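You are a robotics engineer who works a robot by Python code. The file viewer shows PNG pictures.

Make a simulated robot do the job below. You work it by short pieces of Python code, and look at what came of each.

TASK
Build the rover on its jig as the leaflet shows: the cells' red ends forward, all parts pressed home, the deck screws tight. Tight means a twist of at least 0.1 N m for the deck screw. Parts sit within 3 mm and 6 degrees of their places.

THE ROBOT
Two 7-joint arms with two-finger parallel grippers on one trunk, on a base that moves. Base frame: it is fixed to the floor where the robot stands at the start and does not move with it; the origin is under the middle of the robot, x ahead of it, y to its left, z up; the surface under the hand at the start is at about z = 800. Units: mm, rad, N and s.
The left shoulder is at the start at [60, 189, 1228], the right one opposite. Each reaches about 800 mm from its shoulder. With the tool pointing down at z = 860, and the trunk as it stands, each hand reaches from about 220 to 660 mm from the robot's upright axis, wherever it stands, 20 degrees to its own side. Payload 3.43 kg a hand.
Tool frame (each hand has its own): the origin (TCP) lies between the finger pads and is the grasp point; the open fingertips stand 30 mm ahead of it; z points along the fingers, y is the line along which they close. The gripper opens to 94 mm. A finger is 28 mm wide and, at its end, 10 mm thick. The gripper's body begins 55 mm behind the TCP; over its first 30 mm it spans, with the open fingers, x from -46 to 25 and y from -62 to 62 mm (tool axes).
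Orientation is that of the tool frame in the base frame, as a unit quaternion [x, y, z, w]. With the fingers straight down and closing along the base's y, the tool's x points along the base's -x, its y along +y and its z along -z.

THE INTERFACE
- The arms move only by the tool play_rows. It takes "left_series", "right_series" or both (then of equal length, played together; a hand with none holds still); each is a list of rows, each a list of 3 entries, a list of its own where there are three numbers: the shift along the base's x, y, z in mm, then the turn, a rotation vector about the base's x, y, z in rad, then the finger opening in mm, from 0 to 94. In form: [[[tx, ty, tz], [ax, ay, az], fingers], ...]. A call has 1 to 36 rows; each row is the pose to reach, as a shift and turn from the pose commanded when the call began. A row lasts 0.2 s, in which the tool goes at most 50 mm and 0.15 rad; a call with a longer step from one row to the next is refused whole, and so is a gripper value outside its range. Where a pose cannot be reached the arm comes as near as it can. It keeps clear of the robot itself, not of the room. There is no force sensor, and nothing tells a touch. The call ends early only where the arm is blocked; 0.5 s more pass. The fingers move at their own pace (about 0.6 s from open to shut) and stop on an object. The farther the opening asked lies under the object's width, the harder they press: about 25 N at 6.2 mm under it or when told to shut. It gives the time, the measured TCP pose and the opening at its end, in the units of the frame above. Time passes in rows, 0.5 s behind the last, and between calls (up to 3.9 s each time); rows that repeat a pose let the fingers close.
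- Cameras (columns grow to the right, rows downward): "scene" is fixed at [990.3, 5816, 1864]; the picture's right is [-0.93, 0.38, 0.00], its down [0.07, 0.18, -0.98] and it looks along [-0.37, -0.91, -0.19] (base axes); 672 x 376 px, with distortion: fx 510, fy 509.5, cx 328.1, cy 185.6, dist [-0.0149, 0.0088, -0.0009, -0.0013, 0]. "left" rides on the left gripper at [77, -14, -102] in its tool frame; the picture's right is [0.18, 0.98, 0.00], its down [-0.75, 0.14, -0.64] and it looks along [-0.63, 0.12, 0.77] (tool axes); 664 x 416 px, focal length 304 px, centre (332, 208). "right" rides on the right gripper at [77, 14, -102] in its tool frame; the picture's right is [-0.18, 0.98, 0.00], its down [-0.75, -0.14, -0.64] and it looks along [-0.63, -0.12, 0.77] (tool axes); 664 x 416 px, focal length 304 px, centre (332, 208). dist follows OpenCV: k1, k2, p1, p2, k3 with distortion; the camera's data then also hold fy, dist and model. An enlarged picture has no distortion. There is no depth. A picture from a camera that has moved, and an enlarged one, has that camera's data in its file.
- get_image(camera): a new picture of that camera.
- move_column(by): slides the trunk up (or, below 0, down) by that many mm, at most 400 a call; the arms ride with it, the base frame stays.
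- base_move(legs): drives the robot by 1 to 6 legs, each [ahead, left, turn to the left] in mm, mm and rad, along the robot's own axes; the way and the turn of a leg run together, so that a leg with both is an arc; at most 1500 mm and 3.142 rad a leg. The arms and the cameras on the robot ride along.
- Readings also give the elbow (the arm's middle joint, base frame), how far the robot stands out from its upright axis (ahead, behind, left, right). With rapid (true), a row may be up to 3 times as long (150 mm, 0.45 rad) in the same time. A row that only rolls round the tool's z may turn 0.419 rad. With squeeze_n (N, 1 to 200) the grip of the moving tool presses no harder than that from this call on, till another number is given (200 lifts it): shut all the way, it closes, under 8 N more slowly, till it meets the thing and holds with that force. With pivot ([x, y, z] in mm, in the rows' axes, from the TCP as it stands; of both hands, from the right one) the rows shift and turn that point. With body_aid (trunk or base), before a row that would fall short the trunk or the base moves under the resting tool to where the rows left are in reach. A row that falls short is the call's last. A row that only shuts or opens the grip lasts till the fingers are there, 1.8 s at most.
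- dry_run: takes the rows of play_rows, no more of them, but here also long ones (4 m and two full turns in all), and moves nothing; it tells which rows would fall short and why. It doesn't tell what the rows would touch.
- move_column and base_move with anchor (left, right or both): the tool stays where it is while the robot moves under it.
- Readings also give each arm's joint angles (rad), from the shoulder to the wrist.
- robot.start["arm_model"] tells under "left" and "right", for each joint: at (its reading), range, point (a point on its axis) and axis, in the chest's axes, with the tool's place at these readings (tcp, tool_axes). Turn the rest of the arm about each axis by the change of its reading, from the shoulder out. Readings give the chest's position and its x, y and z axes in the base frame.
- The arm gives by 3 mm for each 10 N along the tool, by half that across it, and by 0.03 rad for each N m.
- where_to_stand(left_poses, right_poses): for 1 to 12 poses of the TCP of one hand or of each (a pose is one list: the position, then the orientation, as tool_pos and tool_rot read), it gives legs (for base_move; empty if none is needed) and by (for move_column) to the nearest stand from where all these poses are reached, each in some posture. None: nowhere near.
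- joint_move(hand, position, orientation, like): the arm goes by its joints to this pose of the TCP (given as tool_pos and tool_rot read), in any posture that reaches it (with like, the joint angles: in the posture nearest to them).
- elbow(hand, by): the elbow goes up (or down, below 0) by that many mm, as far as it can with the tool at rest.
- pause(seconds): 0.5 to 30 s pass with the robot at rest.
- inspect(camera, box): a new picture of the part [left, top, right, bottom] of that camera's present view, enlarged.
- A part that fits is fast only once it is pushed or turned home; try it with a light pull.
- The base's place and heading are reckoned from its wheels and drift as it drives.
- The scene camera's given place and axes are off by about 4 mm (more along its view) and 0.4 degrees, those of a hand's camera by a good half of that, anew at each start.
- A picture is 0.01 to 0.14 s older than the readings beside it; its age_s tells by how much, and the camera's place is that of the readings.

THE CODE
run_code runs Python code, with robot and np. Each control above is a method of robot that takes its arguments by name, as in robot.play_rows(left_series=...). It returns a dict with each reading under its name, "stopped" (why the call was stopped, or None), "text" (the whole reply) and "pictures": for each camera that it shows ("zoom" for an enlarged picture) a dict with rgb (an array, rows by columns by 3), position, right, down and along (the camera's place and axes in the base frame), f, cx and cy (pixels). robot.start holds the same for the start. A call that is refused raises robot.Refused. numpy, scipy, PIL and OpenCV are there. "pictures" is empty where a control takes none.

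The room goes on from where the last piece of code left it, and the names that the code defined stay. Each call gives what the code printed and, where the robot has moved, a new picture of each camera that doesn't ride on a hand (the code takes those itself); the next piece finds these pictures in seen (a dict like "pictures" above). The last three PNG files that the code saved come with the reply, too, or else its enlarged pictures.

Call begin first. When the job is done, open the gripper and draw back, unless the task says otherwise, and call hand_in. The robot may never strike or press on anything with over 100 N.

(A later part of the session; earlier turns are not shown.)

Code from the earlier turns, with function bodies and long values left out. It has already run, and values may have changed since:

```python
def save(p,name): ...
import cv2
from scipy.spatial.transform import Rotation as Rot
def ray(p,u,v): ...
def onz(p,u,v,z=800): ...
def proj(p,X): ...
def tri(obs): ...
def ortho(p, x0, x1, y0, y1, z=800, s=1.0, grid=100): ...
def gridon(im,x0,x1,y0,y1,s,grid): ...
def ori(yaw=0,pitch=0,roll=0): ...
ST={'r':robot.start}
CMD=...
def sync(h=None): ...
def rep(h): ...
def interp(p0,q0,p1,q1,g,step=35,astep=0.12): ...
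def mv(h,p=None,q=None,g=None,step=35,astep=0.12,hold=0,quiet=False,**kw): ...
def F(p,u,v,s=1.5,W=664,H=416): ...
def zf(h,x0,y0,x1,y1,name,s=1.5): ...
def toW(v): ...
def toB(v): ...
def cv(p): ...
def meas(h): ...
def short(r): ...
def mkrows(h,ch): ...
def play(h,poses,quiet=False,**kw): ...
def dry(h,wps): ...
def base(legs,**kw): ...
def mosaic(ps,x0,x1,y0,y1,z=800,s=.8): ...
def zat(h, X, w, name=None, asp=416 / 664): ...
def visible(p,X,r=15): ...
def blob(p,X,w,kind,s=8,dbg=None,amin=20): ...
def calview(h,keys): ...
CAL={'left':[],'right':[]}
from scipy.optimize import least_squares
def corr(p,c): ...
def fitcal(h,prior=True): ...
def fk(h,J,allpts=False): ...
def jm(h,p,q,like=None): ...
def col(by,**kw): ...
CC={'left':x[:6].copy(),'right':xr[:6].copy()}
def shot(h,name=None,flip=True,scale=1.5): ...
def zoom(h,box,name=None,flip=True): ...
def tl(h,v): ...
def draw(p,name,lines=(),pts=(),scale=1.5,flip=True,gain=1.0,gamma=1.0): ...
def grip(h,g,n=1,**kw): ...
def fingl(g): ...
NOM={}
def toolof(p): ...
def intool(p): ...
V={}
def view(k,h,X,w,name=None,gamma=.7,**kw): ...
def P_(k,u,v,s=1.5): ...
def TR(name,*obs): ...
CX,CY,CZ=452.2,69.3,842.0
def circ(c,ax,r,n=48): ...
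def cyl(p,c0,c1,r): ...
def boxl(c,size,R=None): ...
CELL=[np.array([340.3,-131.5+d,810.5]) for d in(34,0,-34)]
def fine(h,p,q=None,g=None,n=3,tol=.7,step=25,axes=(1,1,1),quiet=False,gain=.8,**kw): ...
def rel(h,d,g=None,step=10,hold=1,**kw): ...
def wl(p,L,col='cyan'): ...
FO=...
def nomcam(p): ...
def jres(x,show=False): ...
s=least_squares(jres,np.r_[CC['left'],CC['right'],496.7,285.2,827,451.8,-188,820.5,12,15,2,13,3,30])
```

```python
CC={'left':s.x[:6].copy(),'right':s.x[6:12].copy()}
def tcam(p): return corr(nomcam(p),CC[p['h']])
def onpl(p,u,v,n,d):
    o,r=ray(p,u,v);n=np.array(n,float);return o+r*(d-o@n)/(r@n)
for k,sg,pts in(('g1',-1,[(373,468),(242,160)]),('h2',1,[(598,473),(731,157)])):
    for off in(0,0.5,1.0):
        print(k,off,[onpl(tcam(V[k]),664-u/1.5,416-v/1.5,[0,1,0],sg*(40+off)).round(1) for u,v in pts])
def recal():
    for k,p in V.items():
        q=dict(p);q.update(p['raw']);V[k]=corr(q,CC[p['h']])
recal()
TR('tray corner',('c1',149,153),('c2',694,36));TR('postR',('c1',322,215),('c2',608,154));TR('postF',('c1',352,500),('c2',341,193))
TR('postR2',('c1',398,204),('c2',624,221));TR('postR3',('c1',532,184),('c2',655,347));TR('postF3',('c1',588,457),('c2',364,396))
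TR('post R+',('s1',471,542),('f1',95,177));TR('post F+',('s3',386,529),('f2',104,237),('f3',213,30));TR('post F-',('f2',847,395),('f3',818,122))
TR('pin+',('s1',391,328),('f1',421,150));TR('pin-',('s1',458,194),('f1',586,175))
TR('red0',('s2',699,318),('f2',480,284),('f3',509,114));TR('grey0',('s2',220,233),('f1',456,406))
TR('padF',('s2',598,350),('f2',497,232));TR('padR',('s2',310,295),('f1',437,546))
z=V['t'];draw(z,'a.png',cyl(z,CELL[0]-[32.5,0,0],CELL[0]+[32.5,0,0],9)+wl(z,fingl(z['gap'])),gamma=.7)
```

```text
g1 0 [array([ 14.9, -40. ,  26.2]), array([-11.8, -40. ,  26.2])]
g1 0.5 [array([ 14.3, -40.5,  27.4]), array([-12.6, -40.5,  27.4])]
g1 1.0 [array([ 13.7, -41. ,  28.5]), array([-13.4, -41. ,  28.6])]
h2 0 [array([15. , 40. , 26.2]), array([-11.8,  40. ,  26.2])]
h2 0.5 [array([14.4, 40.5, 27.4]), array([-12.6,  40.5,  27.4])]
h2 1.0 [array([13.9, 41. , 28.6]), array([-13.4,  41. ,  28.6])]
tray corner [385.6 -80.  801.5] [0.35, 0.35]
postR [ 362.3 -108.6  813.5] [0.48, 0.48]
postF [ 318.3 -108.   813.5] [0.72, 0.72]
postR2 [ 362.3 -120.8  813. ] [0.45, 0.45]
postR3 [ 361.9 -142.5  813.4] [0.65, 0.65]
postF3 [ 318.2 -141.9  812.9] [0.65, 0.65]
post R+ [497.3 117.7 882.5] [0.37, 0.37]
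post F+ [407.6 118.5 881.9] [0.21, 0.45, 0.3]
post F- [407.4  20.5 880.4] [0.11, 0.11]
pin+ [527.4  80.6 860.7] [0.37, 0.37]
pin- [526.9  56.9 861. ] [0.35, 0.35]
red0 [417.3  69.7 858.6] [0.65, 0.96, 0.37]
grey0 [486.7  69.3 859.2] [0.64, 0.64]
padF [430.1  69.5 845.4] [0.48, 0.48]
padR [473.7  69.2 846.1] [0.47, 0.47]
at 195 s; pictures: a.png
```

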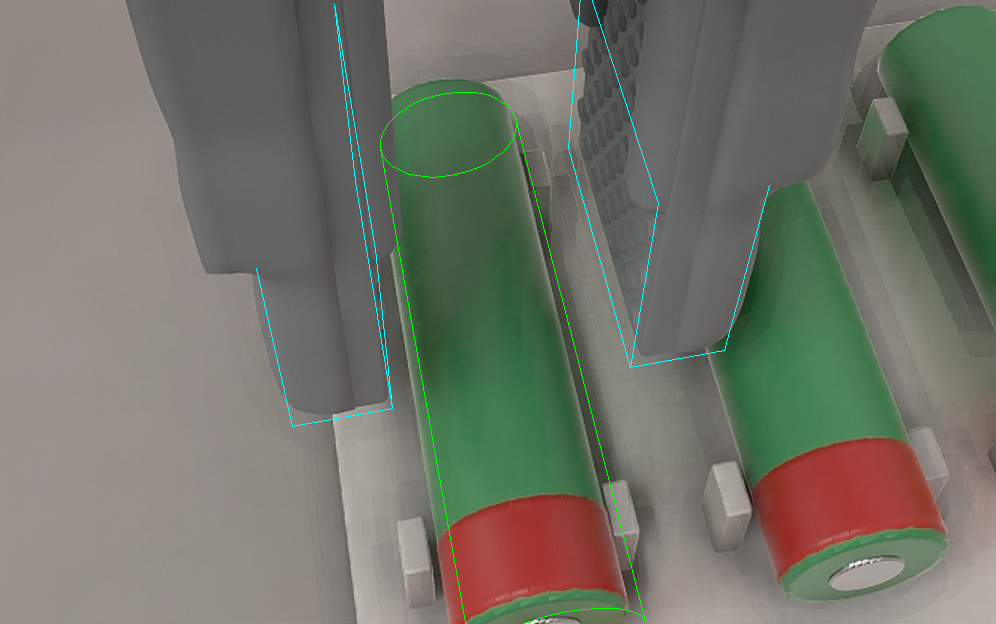

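```python
def fingl(g):
    L=[]
    for s in(1,-1):
        y=s*(g/2+1);L.append([[13.7,y,0],[13.7,y,28.6],[-13.5,y,28.6],[-13.5,y,0]])
    return L
def cyt(z,c,ax,r,l): 
    c=np.array(c,float);ax=np.array(ax,float);return cyl(z,c-ax*l/2,c+ax*l/2,r)
mv('right',[340,-97,900],ori(0,0),g=26,quiet=True)
fine('right',CELL[0]+[0,.6,46],ori(0,0))
rel('right',[0,0,-21],step=7)
z=view('t','right',CELL[0]+[-10,0,5],55);draw(z,'a.png',cyt(z,CELL[0],[1,0,0],9,65),gamma=.7)
grip('right',0,2)
z=view('t','right',CELL[0]+[-10,0,5],55);draw(z,'b.png',cyt(z,CELL[0],[1,0,0],9,65),gamma=.7)
rel('right',[0,0,30],step=7)
z=view('t','right',tl('right',[10,0,25]),55);t=tcam(z);t['rgb']=z['rgb'];draw(t,'c.png',cyt(t,[0,0,25],[1,0,0],9,65),gamma=.7)
```

```text
right at [340.9 -97.  857.1] e [ 0.6 -0.1  0.6] re [-0.002  0.004  0.002] off [-0.3 -0.  -1.4] it 2 gap 26.4 J [-0.316, 0.405, 0.674, 1.913, -0.003, 0.154, 0.318]
right pos [341.1 -96.4 835.9] err [1.  0.5 1.8] rerr [-0.002  0.005  0.002] gap 26.4 J [-0.314, 0.471, 0.696, 1.868, -0.003, 0.11, 0.318] t 200.2
right pos [341.1 -98.3 834.5] err [ 1.1 -1.4  0.4] rerr [-0.003  0.001  0.002] gap 16.8 J [-0.316, 0.468, 0.698, 1.869, -0.003, 0.106, 0.318] t 201.0
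right pos [340.7 -97.5 864.2] err [ 0.7 -0.6  0.1] rerr [-0.003  0.001  0.002] gap 16.8 J [-0.314, 0.38, 0.665, 1.927, -0.002, 0.169, 0.316] t 202.4
at 202 s; pictures: scene, a.png, b.png, c.png
```

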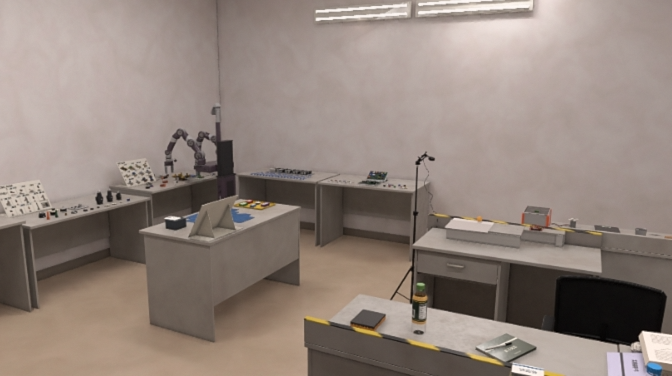

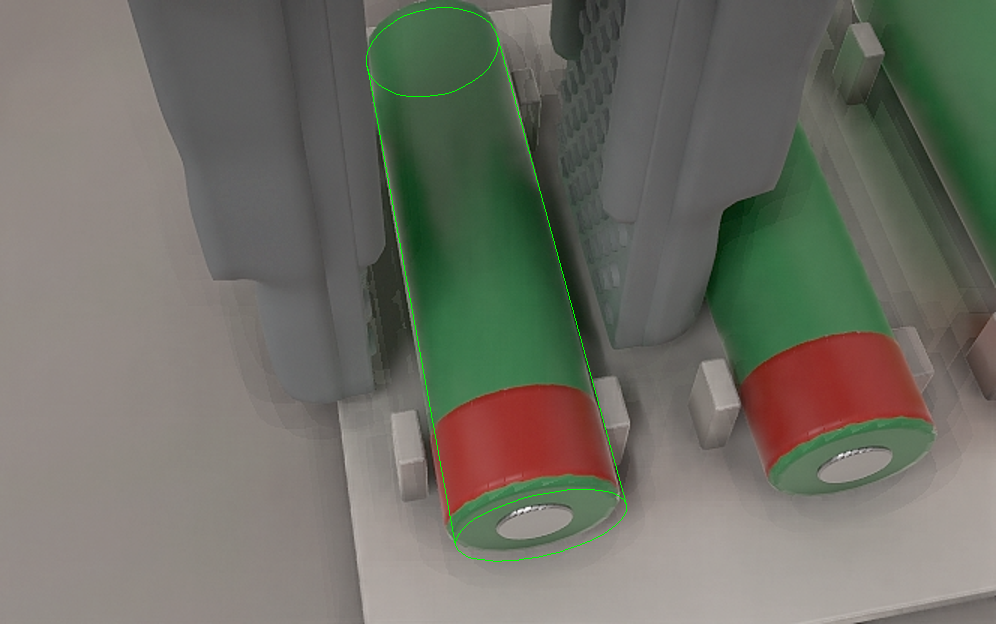

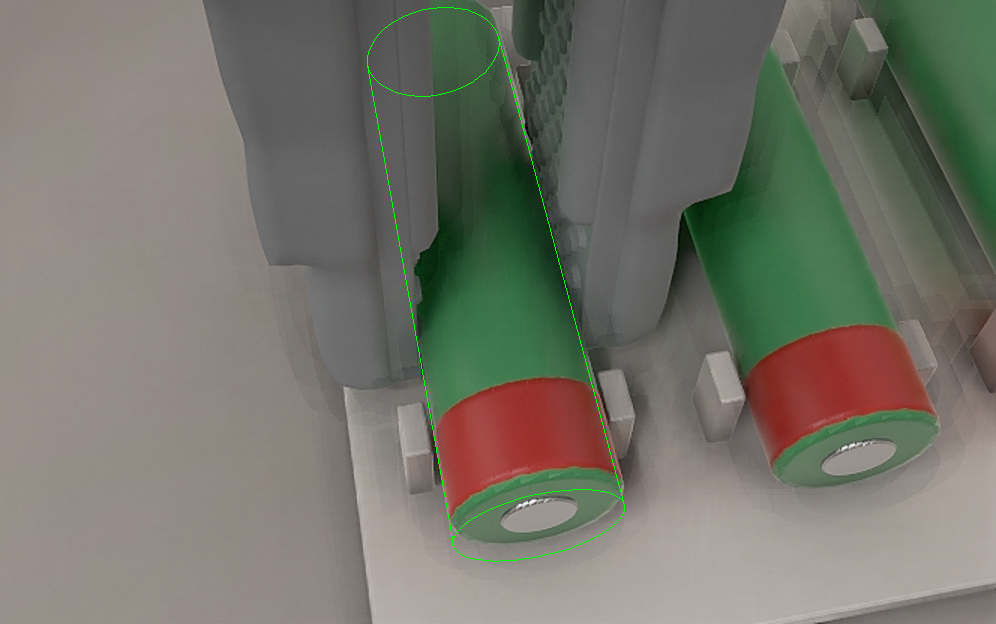

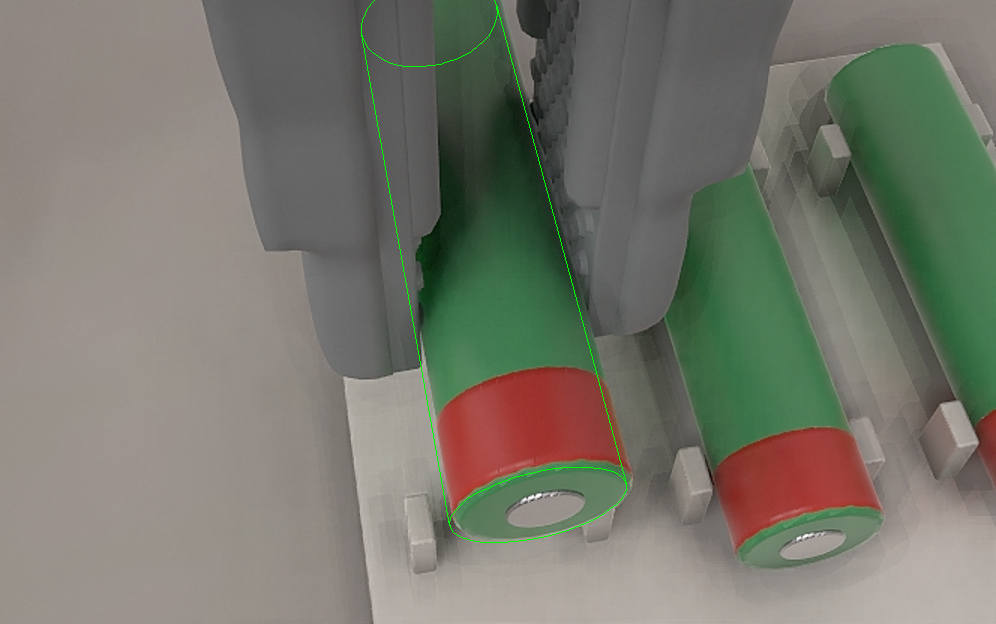

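```python
CZ=841.6
mv('left',[452,250,950],ori(-90,0),g=94,quiet=True)
mv('left',[452,230,910],ori(-90,40))
mv('right',[345,-97,935],ori(0,0),quiet=True)
mv('right',[452,69,935],ori(0,0),quiet=True)
fine('right',[CX-.3,CY,854.6+24+22],ori(0,0))
def bay(j):
    L=[];y=CY+31*j
    for s in(1,-1):
        L+=boxl([CX+s*34.7,y,CZ+8.6],[2.5,14,17.2])
        for t in(1,-1):L+=boxl([CX+s*22,y+t*10.7,CZ+7.1],[7,2.5,14.2])
    return L
z=view('a','right',[CX-20,CY,860],55);draw(z,'a.png',bay(0),gamma=.6)
z=view('b','left',[CX,CY,865],60);draw(z,'b.png',bay(0)+[(l,'cyan') for l in cyt(z,tl('right',[-.3,0,24]),[1,0,0],9,65)],gamma=.6)
```

```text
left pos [451.1 229.5 908.5] err [-0.9 -0.5 -1.5] rerr [ 0.    -0.002  0.006] gap 94.0 J [0.414, 0.871, 0.126, 1.684, 0.805, 0.96, -2.623] t 208.1
right at [452.9  69.6 902. ] e [1.  0.3 1.4] re [-0.003  0.001  0.002] off [ 0.2 -0.8  1.8] it 2 gap 16.8 J [-0.581, 0.752, 0.342, 1.34, 0.0, 0.707, 0.581]
at 214 s; pictures: scene, a.png, b.png
```

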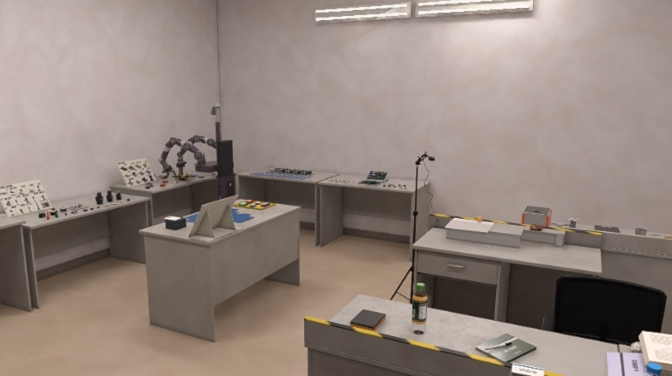

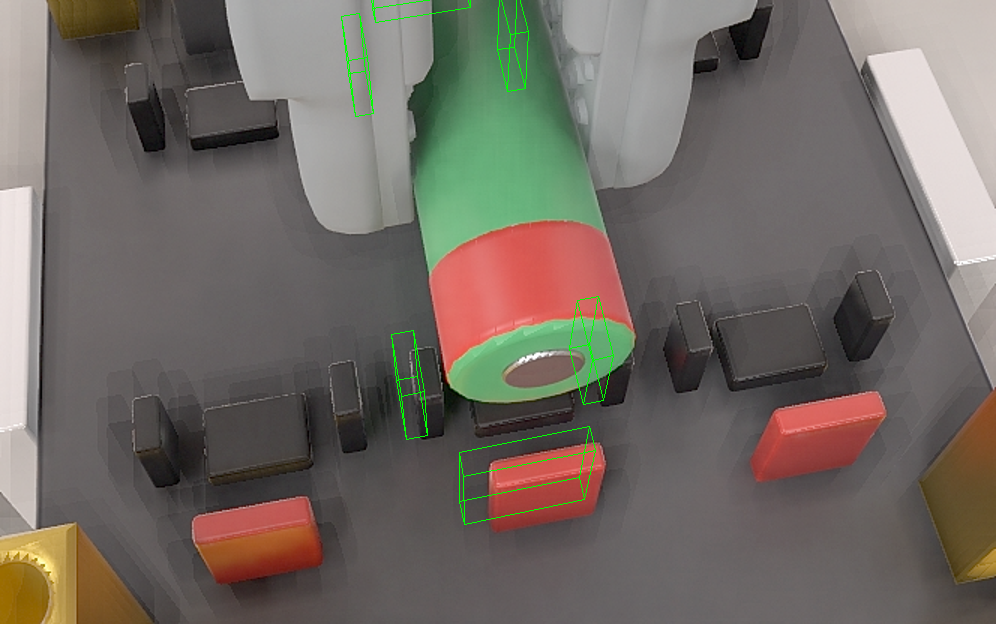

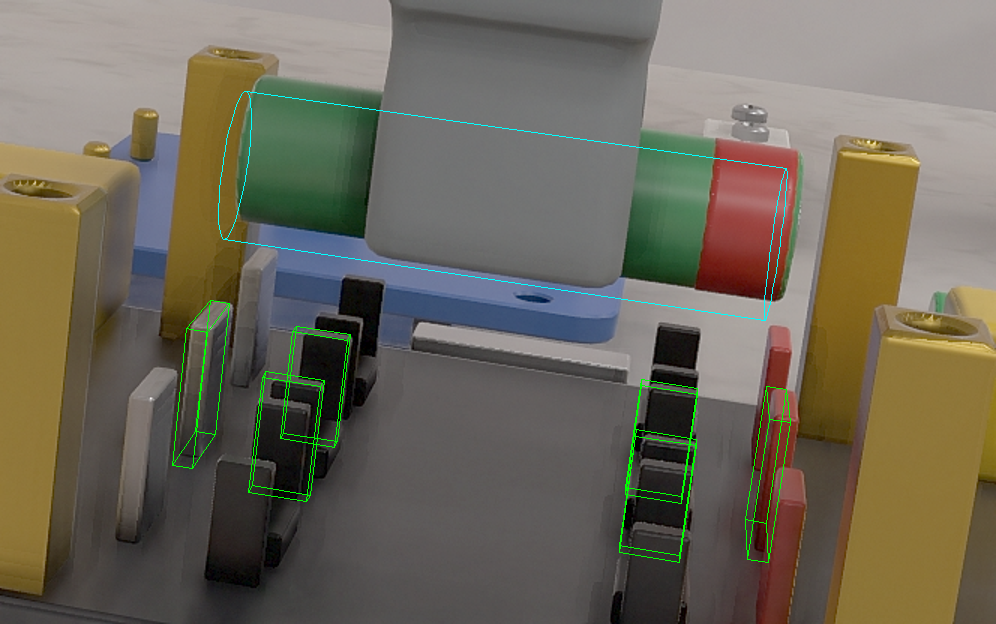

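```python
from scipy.optimize import minimize
def boxv(p,c,size,R=None,top=False):
    c=np.array(c,float);h=np.array(size,float)/2;R=R or Rot.identity();e=R.inv().apply(p['position']-c);L=[]
    for a in range(3):
        b,d=(a+1)%3,(a+2)%3
        for s in(1,-1):
            for t in(1,-1):
                if s*e[b]>h[b] or t*e[d]>h[d]:
                    v=np.zeros((2,3));v[:,b]=s*h[b];v[:,d]=t*h[d];v[:,a]=[-h[a],h[a]]
                    if top and v[:,2].max()<0: continue
                    L.append(c+R.apply(v))
    return L
def samp(L,ds=.7):
    P=[];D=[]
    for l in L:
        l=np.array(l[0] if isinstance(l,tuple) else l,float)
        for a,b in zip(l[:-1],l[1:]):
            n=max(1,int(np.linalg.norm(b-a)/ds))
            for t in (np.arange(n)+.5)/n:P.append(a+(b-a)*t);D.append((b-a)/np.linalg.norm(b-a))
    return np.array(P),np.array(D)
def grads(p,sig=1.2):
    f=np.sqrt(p['rgb'].astype(np.float32)/255);f=cv2.GaussianBlur(f,(0,0),sig)
    return cv2.Sobel(f,cv2.CV_32F,1,0)/8,cv2.Sobel(f,cv2.CV_32F,0,1)/8
def escore(p,G,P,D,cap=.015):
    uv=proj(p,P);t=proj(p,P+D*.2)-uv;ln=np.linalg.norm(t,axis=-1,keepdims=True);t=t/(ln+1e-9)
    sh=uv.shape[:-1];u=(uv[...,0]-.5).astype(np.float32).reshape(-1,sh[-1]);v=(uv[...,1]-.5).astype(np.float32).reshape(-1,sh[-1]);t=t.reshape(-1,sh[-1],2)
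    gx=cv2.remap(G[0],u,v,cv2.INTER_LINEAR);gy=cv2.remap(G[1],u,v,cv2.INTER_LINEAR)
    g=np.abs(-gx*t[...,1:2]+gy*t[...,0:1]).max(-1)-.5*np.abs(gx*t[...,0:1]+gy*t[...,1:2]).max(-1)
    return (np.tanh(g/cap)*ln.reshape(-1,sh[-1])).sum(-1)/ln.reshape(-1,sh[-1]).sum(-1)
def fitT(p,L,axes='xy',rng=4,yaw=None,d0=(0,0,0)):
    P,D=samp(L);P=P+np.array(d0,float);G=grads(p,1.8);ix=['xyz'.index(a) for a in axes];st=.3 if len(ix)<3 else .6
    g=np.arange(-rng,rng+.01,st);M=np.stack(np.meshgrid(*[g]*len(ix),indexing='ij'),-1).reshape(-1,len(ix));S=np.zeros((len(M),3));S[:,ix]=M
    k=max(1,len(P)//400);sc=np.concatenate([escore(p,G,P[None,::k]+S[i:i+2000,None],D[None,::k]) for i in range(0,len(S),2000)])
    G=grads(p,1.1);x0=M[sc.argmax()]
    def tf(x):
        d=np.zeros(3);d[ix]=x[:len(ix)];R=Rot.from_euler('z',x[-1]/40) if yaw is not None else Rot.identity();c=np.array(yaw,float) if yaw is not None else np.zeros(3);return d,R,c
    def f(x):
        d,R,c=tf(x);return -escore(p,G,(R.apply(P-c)+c+d)[None],R.apply(D)[None])[0]
    if yaw is not None:x0=np.r_[x0,0]
    r=minimize(f,x0,method='Nelder-Mead',options={'initial_simplex':np.vstack([x0,x0+.4*np.eye(len(x0))]),'xatol':.02,'fatol':1e-4});d,R,c=tf(r.x);d=d+np.array(d0,float)
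    L2=[R.apply(np.array(l[0] if isinstance(l,tuple) else l,float)-c)+c+d for l in L]
    print('fit',d.round(2),'yaw',round(np.degrees(R.as_rotvec()[2]),2),'score',round(-r.fun,2));return d,L2
def chas(p,bays=(-1,0,1),posts=True,rear=True):
    L=[]
    for j in bays:
        y=CY+31*j
        for s in((1,-1) if rear else (-1,)):
            L+=boxv(p,[CX+s*34.7,y,CZ+8.6],[2.5,12,17.2])
            L+=boxv(p,[CX+s*22,y,CZ+2],[10,13.5,4])
            for t in(1,-1):L+=boxv(p,[CX+s*22,y+t*10.7,CZ+7.1],[6,2.5,14.2],top=True)
    if posts:
        for s in(1,-1):
            for t in(1,-1):L+=boxv(p,[CX+s*45,CY+t*49,CZ+20],[11.5,11.5,40],top=True)+[circ([CX+s*45,CY+t*49,CZ+40],[0,0,1],3.8,24)]
    return L
for k,n in(('f2','a.png'),('s2','b.png'),('a','c.png')):
    d,L2=fitT(V[k],chas(V[k]),'xyz',yaw=[CX,CY,CZ]);draw(V[k],n,L2,gamma=.6)
```

```text
fit [ 0.31 -0.04 -1.54] yaw -0.57 score 0.41
fit [-0.51  0.38 -0.54] yaw -0.57 score 0.53
fit [-1.06 -2.29 -1.95] yaw -0.8 score 0.32
at 214 s; pictures: a.png, b.png, c.png
```

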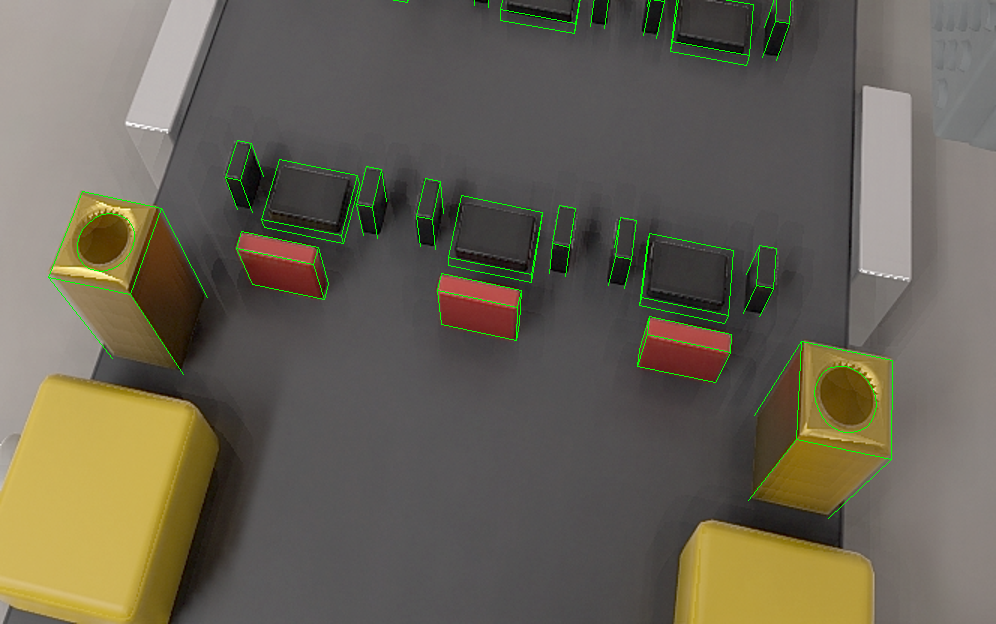

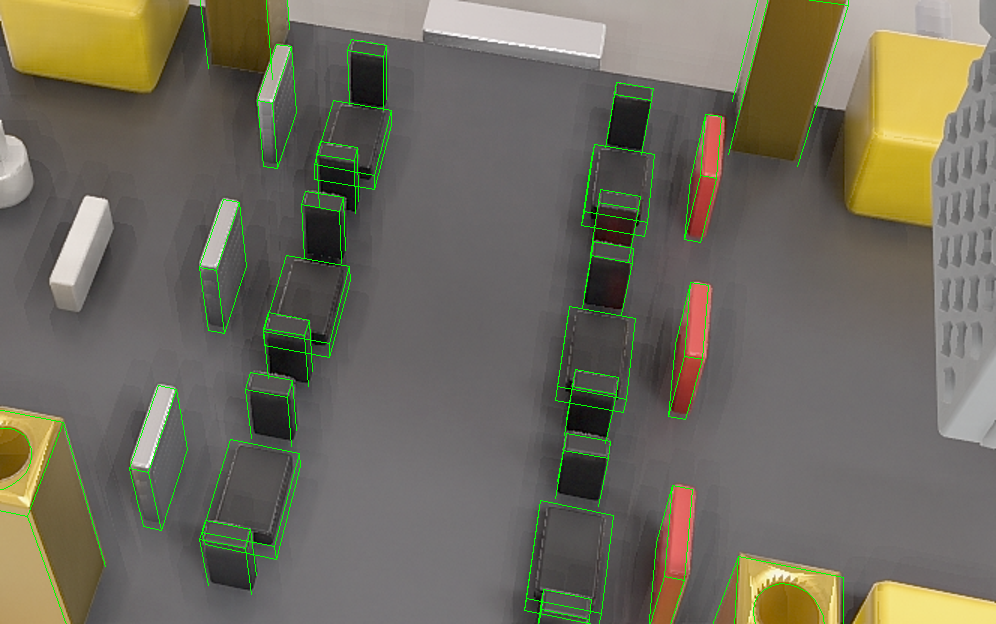

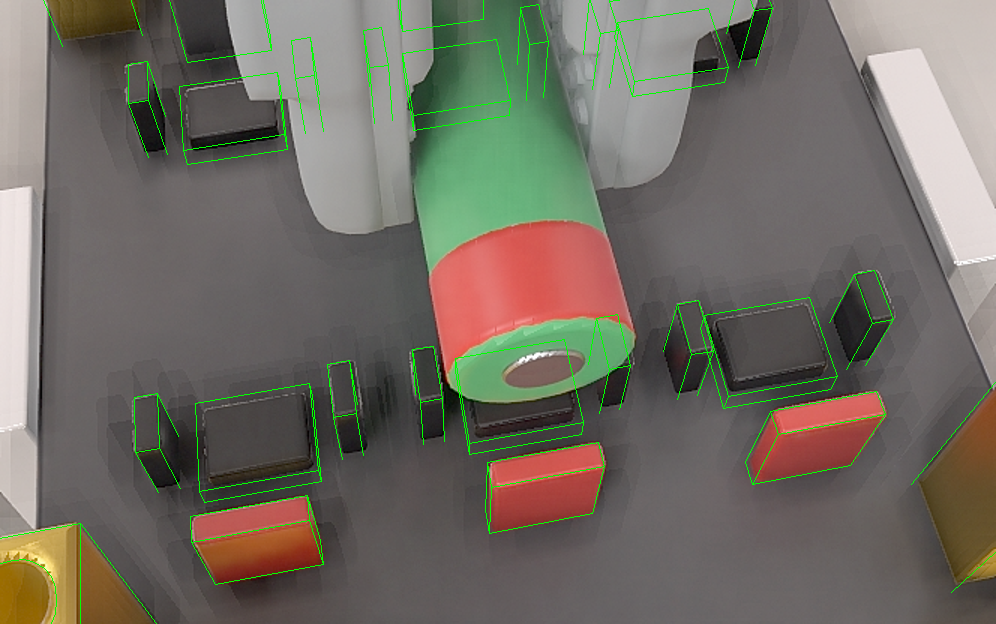

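```python
CX,CY,CZ,CYAW=452.0,69.4,841.6,-0.6
RC=Rot.from_euler('z',CYAW,degrees=True)
def rv(*v): return np.array([CX,CY,CZ])+RC.apply(np.array(v,float))
def chas(p,bays=(-1,0,1),posts=True,rear=True):
    L=[]
    for j in bays:
        y=31*j
        for s in((1,-1) if rear else (-1,)):
            L+=boxv(p,rv(s*34.7,y,8.1),[2.5,12,16.2],RC)
            L+=boxv(p,rv(s*22,y,1.5),[8,12,3],RC)
            for t in(1,-1):L+=boxv(p,rv(s*22,y+t*10.7,6.6),[6,2.4,13.2],RC,top=True)
    if posts:
        for s in(1,-1):
            for t in(1,-1):L+=boxv(p,rv(s*45,t*49,19.5),[11,11,39],RC,top=True)+[circ(rv(s*45,t*49,39),[0,0,1],3.7,24)]
    return L
def cellmod(p,c,ax,ends=True):
    c=np.array(c,float);ax=np.array(ax,float);L=cyl(p,c-ax*31.5,c+ax*31.5,9)[2:]
    for s,r,o in((-1,8.3,32.5),(1,8.3,32.5),(-1,9,21.5)):
        cc=c+s*ax*o;C=circ(cc,ax,r);e=p['position']-cc
        if o==32.5 and s*e@ax>10: L.append(C)
        else:
            for a,b in zip(C[:-1],C[1:]):
                if (a-cc)@(p['position']-a)>0:L.append(np.array([a,b]))
    return L
def cellcheck(j,names=('a.png','b.png'),take=True):
    if take:
        view('a','right',tl('right',[20,0,35]),55);view('b','left',(rv(0,31*j,15)+tl('right',[0,0,24]))/2,60)
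    out=[]
    for k,n in zip('ab',names):
        p=V[k];d,L1=fitT(p,chas(p),'xyz')
        if k=='a':P,Q=toolof(p);c=P+Q.apply([0,0,24]);e,L2=fitT(p,cellmod(p,c,Q.apply([-1,0,0])),'xyz',rng=2.4);print('cell in tool',Q.inv().apply(c+e-P).round(1))
        else:c=rv(0,31*j,12)+d+out[0];e,L2=fitT(p,cellmod(p,c,[1,0,0]),'xz',rng=4)
        out.append(c+e-rv(0,31*j,12)-d);print(k,'cell - seat',out[-1].round(1));draw(p,n,L1+[(l,'cyan') for l in L2],gamma=.6)
    return out
cellcheck(0,take=False);print(toolof(V['a'])[0])
```

```text
fit [-0.98 -2.35 -0.37] yaw 0.0 score 0.35
fit [ 0.08 -0.77 -1.66] yaw 0.0 score 0.61
cell in tool [-0.1 -0.8 25.7]
a cell - seat [ 1.1  0.9 23. ]
fit [-0.4  -0.17  0.95] yaw 0.0 score 0.63
fit [-1.46  0.    2.87] yaw 0.0 score 0.63
b cell - seat [-0.4  0.9 25.9]
[452.067  68.698 901.924]
at 214 s; pictures: a.png, b.png
```

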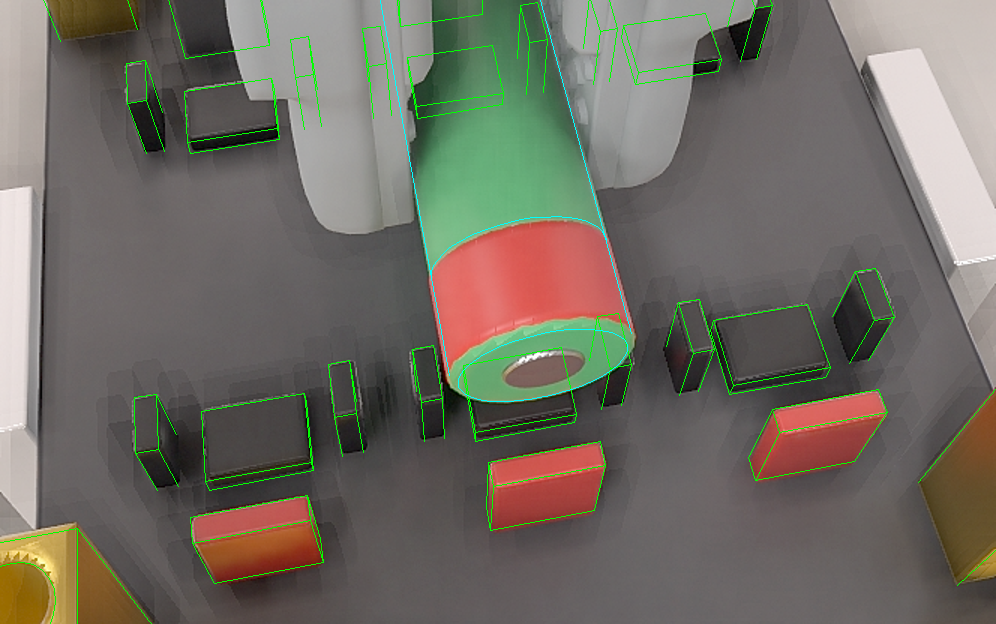

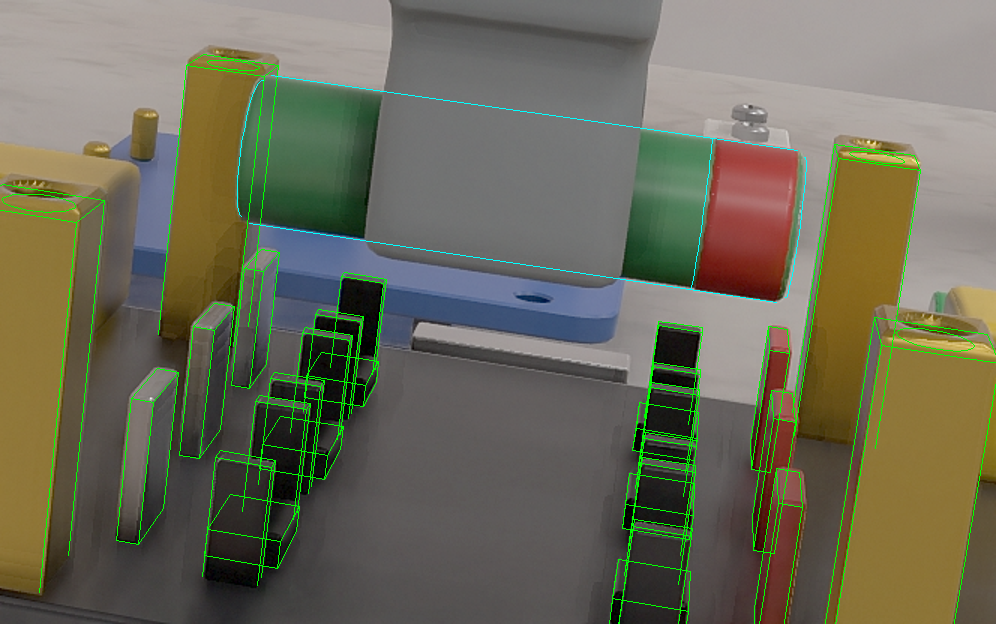

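```python
def chas(p,bays=(-1,0,1),posts=True,rear=True):
    L=[]
    for j in bays:
        y=31*j
        for s in((1,-1) if rear else (-1,)):
            L+=boxv(p,rv(s*34.7,y,8.1),[2.5,12,16.2],RC)
            L+=boxv(p,rv(s*22,y,1.5),[8,12,3],RC)
            for t in(1,-1):L+=boxv(p,rv(s*22,y+t*10.7,6.6),[6,2.4,13.2],RC,top=True)
    if posts:
        for s in(1,-1):
            for t in(1,-1):L+=boxv(p,rv(s*45,t*49,20),[11,11,40],RC,top=True)+[circ(rv(s*45,t*49,40),[0,0,1],3.7,24)]
    return L
def cellmod(p,c,ax):
    c=np.array(c,float);ax=np.array(ax,float);L=cyl(p,c-ax*31.5,c+ax*31.5,9)[2:]
    for s,r,o in((-1,8.9,32.2),(1,8.9,32.2),(-1,9,21.7)):
        cc=c+s*ax*o;C=circ(cc,ax,r);e=p['position']-cc
        if o>32 and s*e@ax>10: L.append(C)
        else:
            for a,b in zip(C[:-1],C[1:]):
                if (a-cc)@(p['position']-a)>0:L.append(np.array([a,b]))
    return L
def cellcheck(j,names=('a.png','b.png'),take=True):
    if take:
        view('a','right',tl('right',[20,0,35]),55);view('b','left',(rv(0,31*j,15)+tl('right',[0,0,24]))/2,60)
    out=[]
    for k,n in zip('ab',names):
        p=V[k];d,L1=fitT(p,chas(p),'xyz')
        if k=='a':P,Q=toolof(p);c=P+Q.apply([0,0,24]);e,L2=fitT(p,cellmod(p,c,Q.apply([-1,0,0])),'xz',rng=3);print('cell in tool',Q.inv().apply(c+e-P).round(1))
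        else:c=rv(0,31*j,12)+d+out[0];e,L2=fitT(p,cellmod(p,c,[1,0,0]),'xz',rng=4)
        out.append(c+e-rv(0,31*j,12)-d);print(k,'cell - seat',out[-1].round(1));draw(p,n,L1+[(l,'cyan') for l in L2],gamma=.6)
    return out
mv('right',CMD['right'][0]+[0,-1.6,-10],Rot.from_euler('z',-.7,degrees=True)*CMD['right'][1],step=5,hold=2)
cellcheck(0)
```

```text
right pos [452.7  68.6 892. ] err [ 0.6  1.8 -0.4] rerr [0.    0.    0.005] gap 16.8 J [-0.579, 0.766, 0.353, 1.339, -0.002, 0.684, 0.588] t 214.9
fit [-0.17 -1.65 -0.3 ] yaw 0.0 score 0.33
fit [-1.66  0.    2.1 ] yaw 0.0 score 0.61
cell in tool [ 1.7 -0.  21.9]
a cell - seat [-1.5 -0.5 17.2]
fit [-0.29 -0.41  0.79] yaw 0.0 score 0.62
fit [ 0.19  0.   -0.89] yaw 0.0 score 0.61
b cell - seat [-1.3 -0.5 16.3]
at 215 s; pictures: scene, a.png, b.png
```

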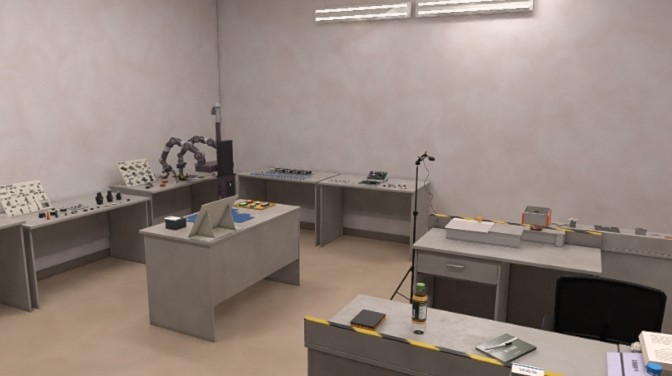

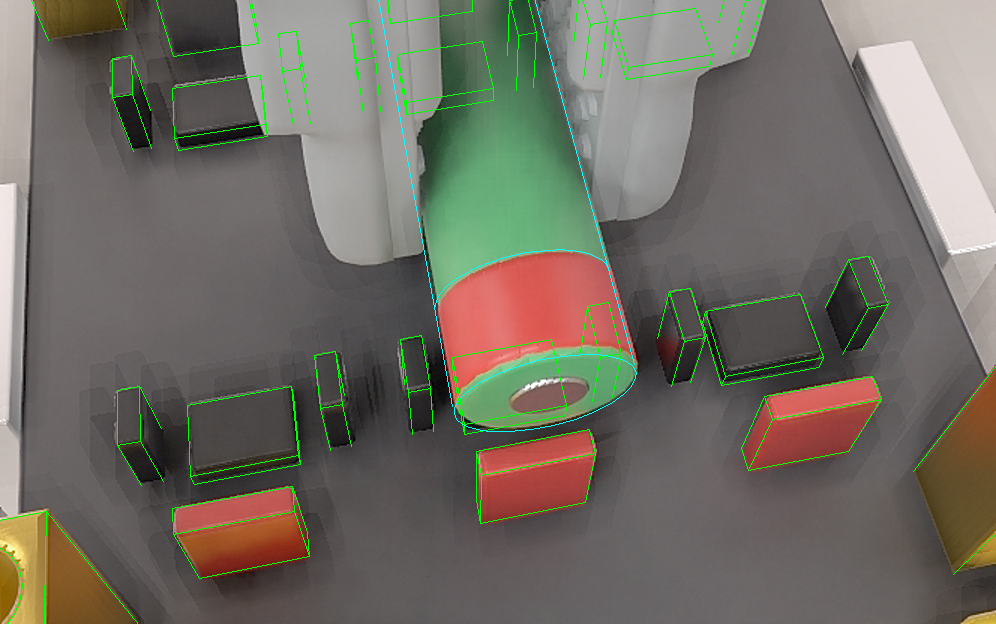

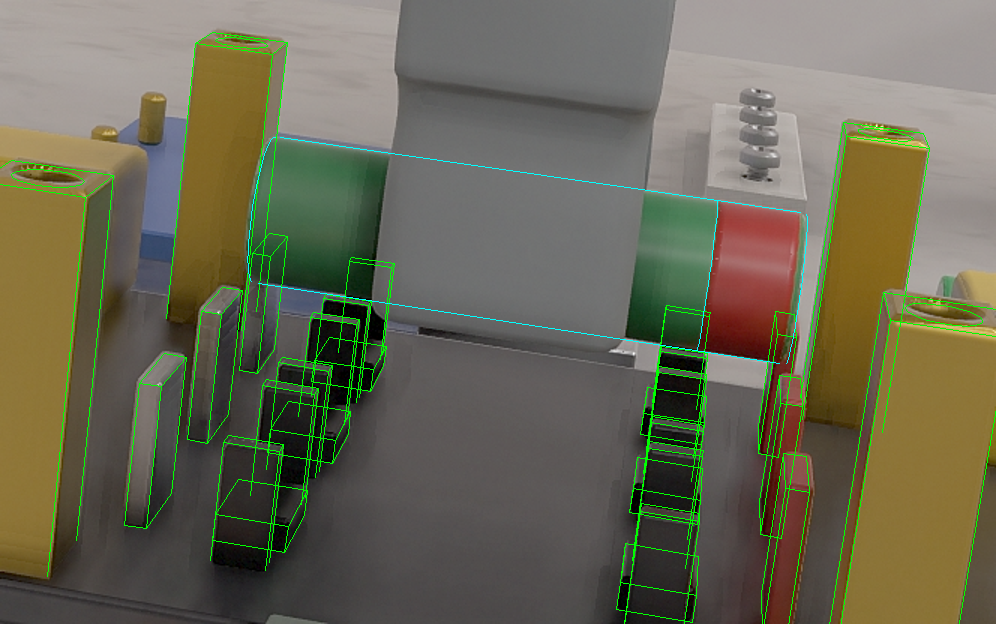

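```python
def down(h,n,dz=2,lim=None,axis=(0,0,-1),hold=1):
    ax=np.array(axis,float);ax/=np.linalg.norm(ax)
    for i in range(n):
        ok=mv(h,CMD[h][0]+ax*dz,step=10,hold=hold,quiet=True);P,Q=meas(h);e=P-CMD[h][0]
        print(' cmd',CMD[h][0].round(1),'at',P.round(1),'err',e.round(1),'lag',round(-e@ax,1),'rerr',(Q*CMD[h][1].inv()).as_rotvec().round(3),'gap',ST['r'][h+'_finger_gap'])
        if not ok or (lim is not None and -e@ax>lim):return False
    return True
rel('right',[1.3,.4,-2],hold=2)
cellcheck(0)
down('right',5,3,lim=3)
cellcheck(0)
```

```text
right pos [453.6  67.7 889.9] err [ 0.2  0.4 -0.5] rerr [0.    0.    0.005] gap 16.8 J [-0.576, 0.778, 0.351, 1.328, -0.002, 0.686, 0.585] t 215.8
fit [ 0.71 -1.31  1.03] yaw 0.0 score 0.33
fit [-1.79  0.    2.26] yaw 0.0 score 0.6
cell in tool [ 1.8 -0.  21.7]
a cell - seat [ 0.5 -0.4 14.4]
fit [-0.38 -0.37  0.78] yaw 0.0 score 0.58
fit [ 0.25  0.   -0.49] yaw 0.0 score 0.61
b cell - seat [ 0.7 -0.4 13.9]
 cmd [453.4  67.3 887.4] at [453.3  68.  887.5] err [-0.1  0.7  0.1] lag 0.1 rerr [0.    0.    0.005] gap 16.8
 cmd [453.4  67.3 884.4] at [453.5  67.8 883.8] err [ 0.1  0.6 -0.6] lag -0.6 rerr [0.001 0.003 0.005] gap 16.8
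 cmd [453.4  67.3 881.4] at [454.1  68.4 882.6] err [0.7 1.1 1.2] lag 1.2 rerr [0.    0.    0.005] gap 16.8
 cmd [453.4  67.3 878.4] at [453.1  67.9 882.5] err [-0.3  0.6  4.1] lag 4.1 rerr [0.    0.    0.005] gap 16.8
fit [ 0.42 -3.    1.13] yaw 0.0 score 0.32
fit [-1.32  0.    2.18] yaw 0.0 score 0.58
cell in tool [ 1.3 -0.  21.8]
a cell - seat [-0.1  0.4  7. ]
fit [ 0.22 -0.74  1.18] yaw 0.0 score 0.54
fit [ 0.08  0.   -1.2 ] yaw 0.0 score 0.6
b cell - seat [-0.   0.4  5.8]
at 218 s; pictures: scene, a.png, b.png
```

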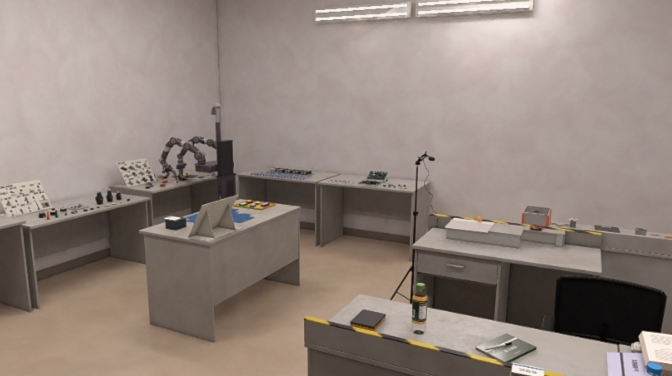

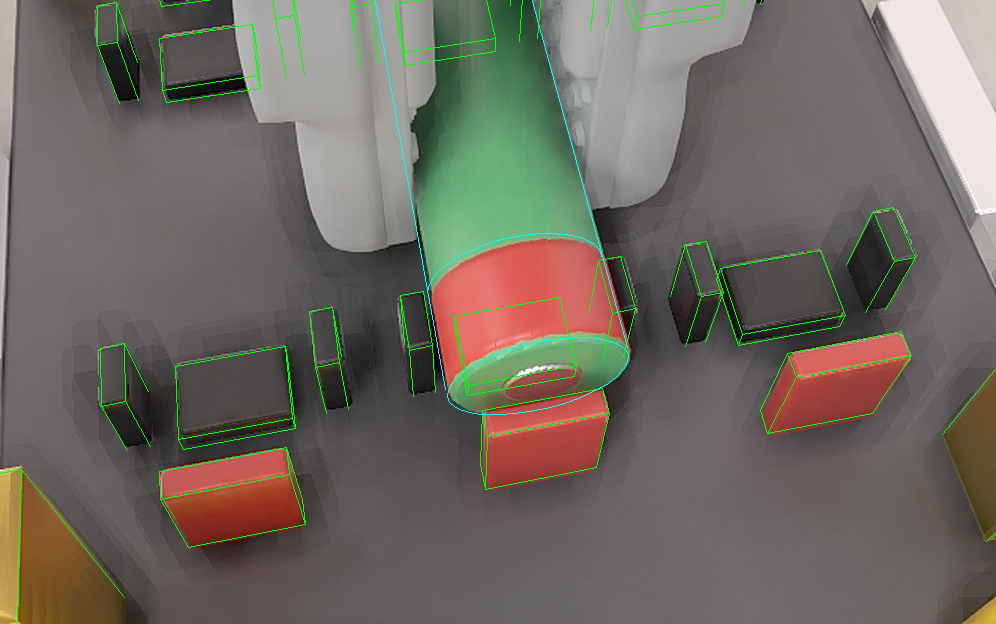

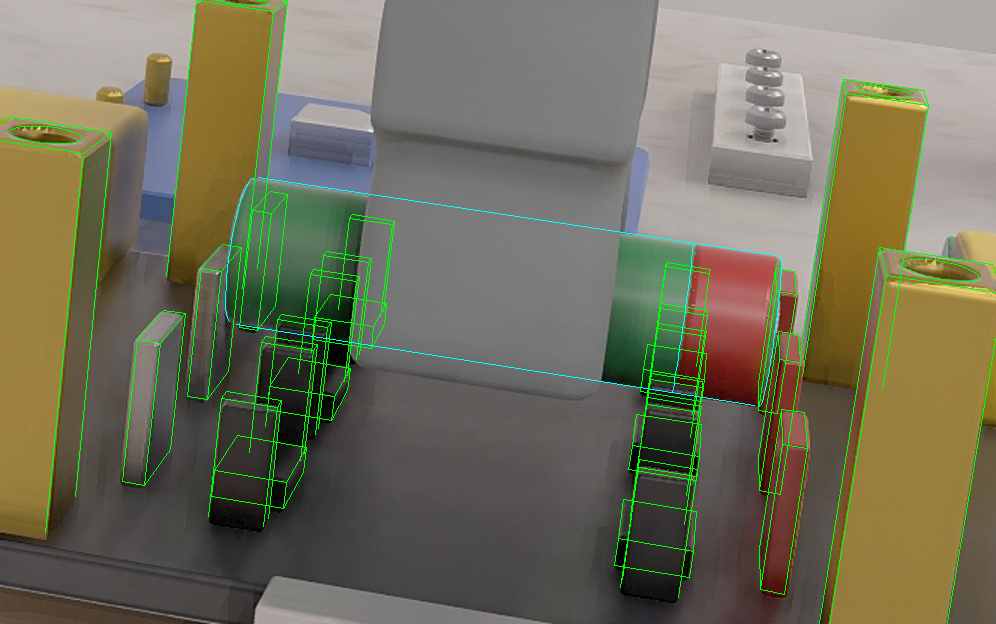

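```python
down('right',4,2,lim=9)
cellcheck(0)
```

```text
cmd [453.4  67.3 876.4] at [453.7  67.9 879.2] err [0.3 0.6 2.8] lag 2.8 rerr [0.001 0.003 0.005] gap 16.8
 cmd [453.4  67.3 874.4] at [453.6  69.6 878. ] err [0.2 2.3 3.6] lag 3.6 rerr [0.    0.    0.005] gap 16.8
 cmd [453.4  67.3 872.4] at [453.2  68.  877.2] err [-0.2  0.7  4.8] lag 4.8 rerr [0.    0.    0.005] gap 16.8
 cmd [453.4  67.3 870.4] at [453.2  68.  877.2] err [-0.2  0.7  6.8] lag 6.8 rerr [0.    0.    0.005] gap 16.8
fit [ 0.55 -0.69  0.9 ] yaw 0.0 score 0.31
fit [-1.63  0.    2.02] yaw 0.0 score 0.59
cell in tool [ 1.6 -0.  22. ]
a cell - seat [-0.4  0.3  1.3]
fit [0.79 0.1  0.31] yaw 0.0 score 0.57
fit [ 0.36  0.   -1.13] yaw 0.0 score 0.53
b cell - seat [-0.   0.3  0.2]
at 220 s; pictures: scene, a.png, b.png
```

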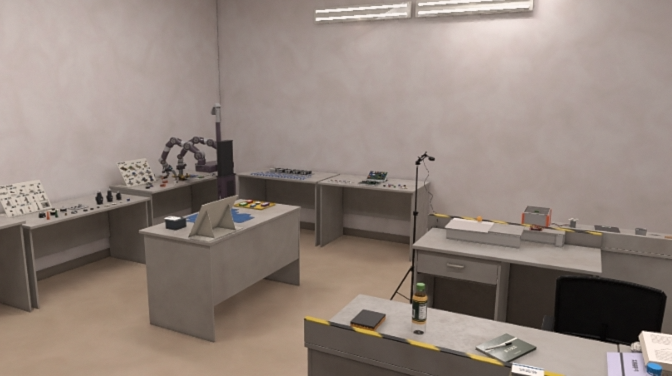

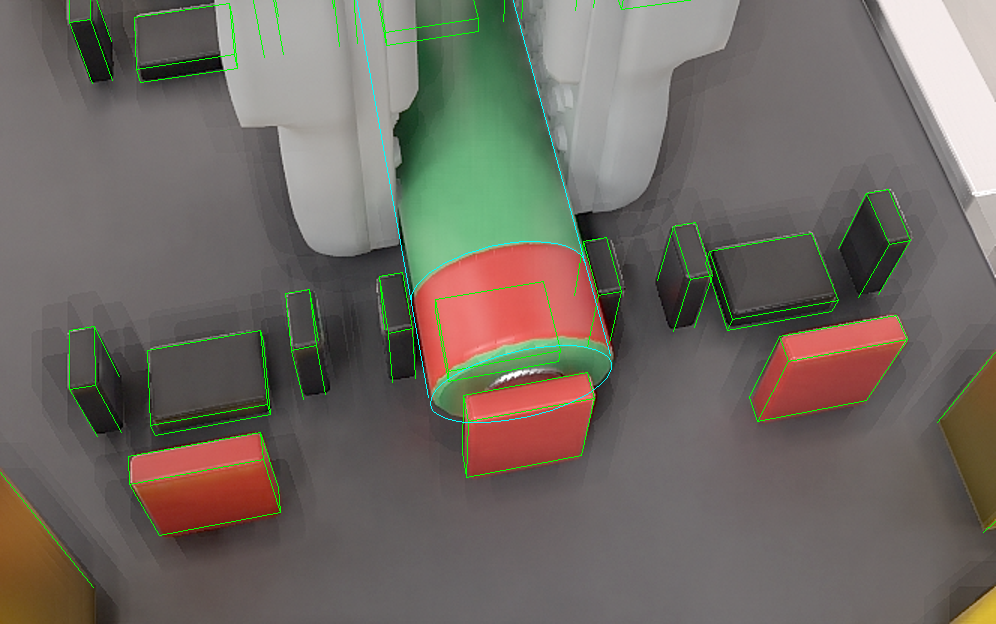

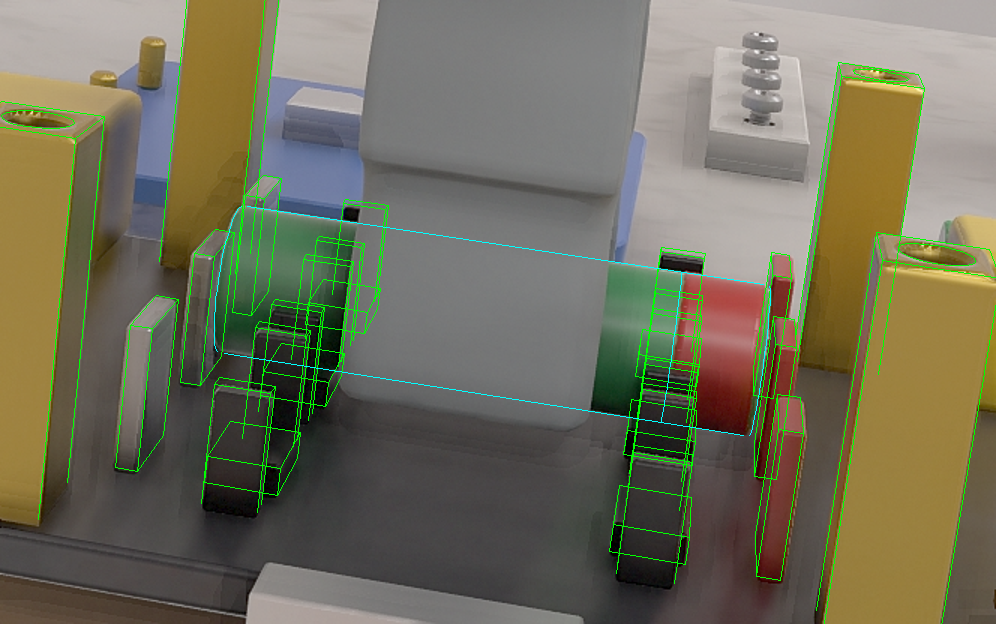

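```python
rel('right',[0,0,7],step=3,hold=2)
rel('right',[0,0,2.2],step=3,hold=3)
o=cellcheck(0,names=(None,'b.png'))
```

```text
right pos [453.2  67.7 877.2] err [-0.2  0.4 -0.2] rerr [-0.001  0.002  0.007] gap 16.8 J [-0.576, 0.805, 0.36, 1.316, 0.0, 0.663, 0.583] t 221.3
right pos [453.7  68.7 878. ] err [ 0.3  1.4 -1.6] rerr [-0.002  0.004  0.005] gap 16.8 J [-0.578, 0.801, 0.358, 1.316, -0.002, 0.667, 0.586] t 222.2
fit [ 0.85 -1.62  1.44] yaw 0.0 score 0.26
fit [-1.66  0.    2.14] yaw 0.0 score 0.59
cell in tool [ 1.7 -0.  21.9]
a cell - seat [-0.6  0.5  2. ]
fit [-1.32 -0.21  2.18] yaw 0.0 score 0.53
fit [ 0.34  0.   -0.32] yaw 0.0 score 0.5
b cell - seat [-0.2  0.5  1.7]
at 222 s; pictures: scene, b.png
```

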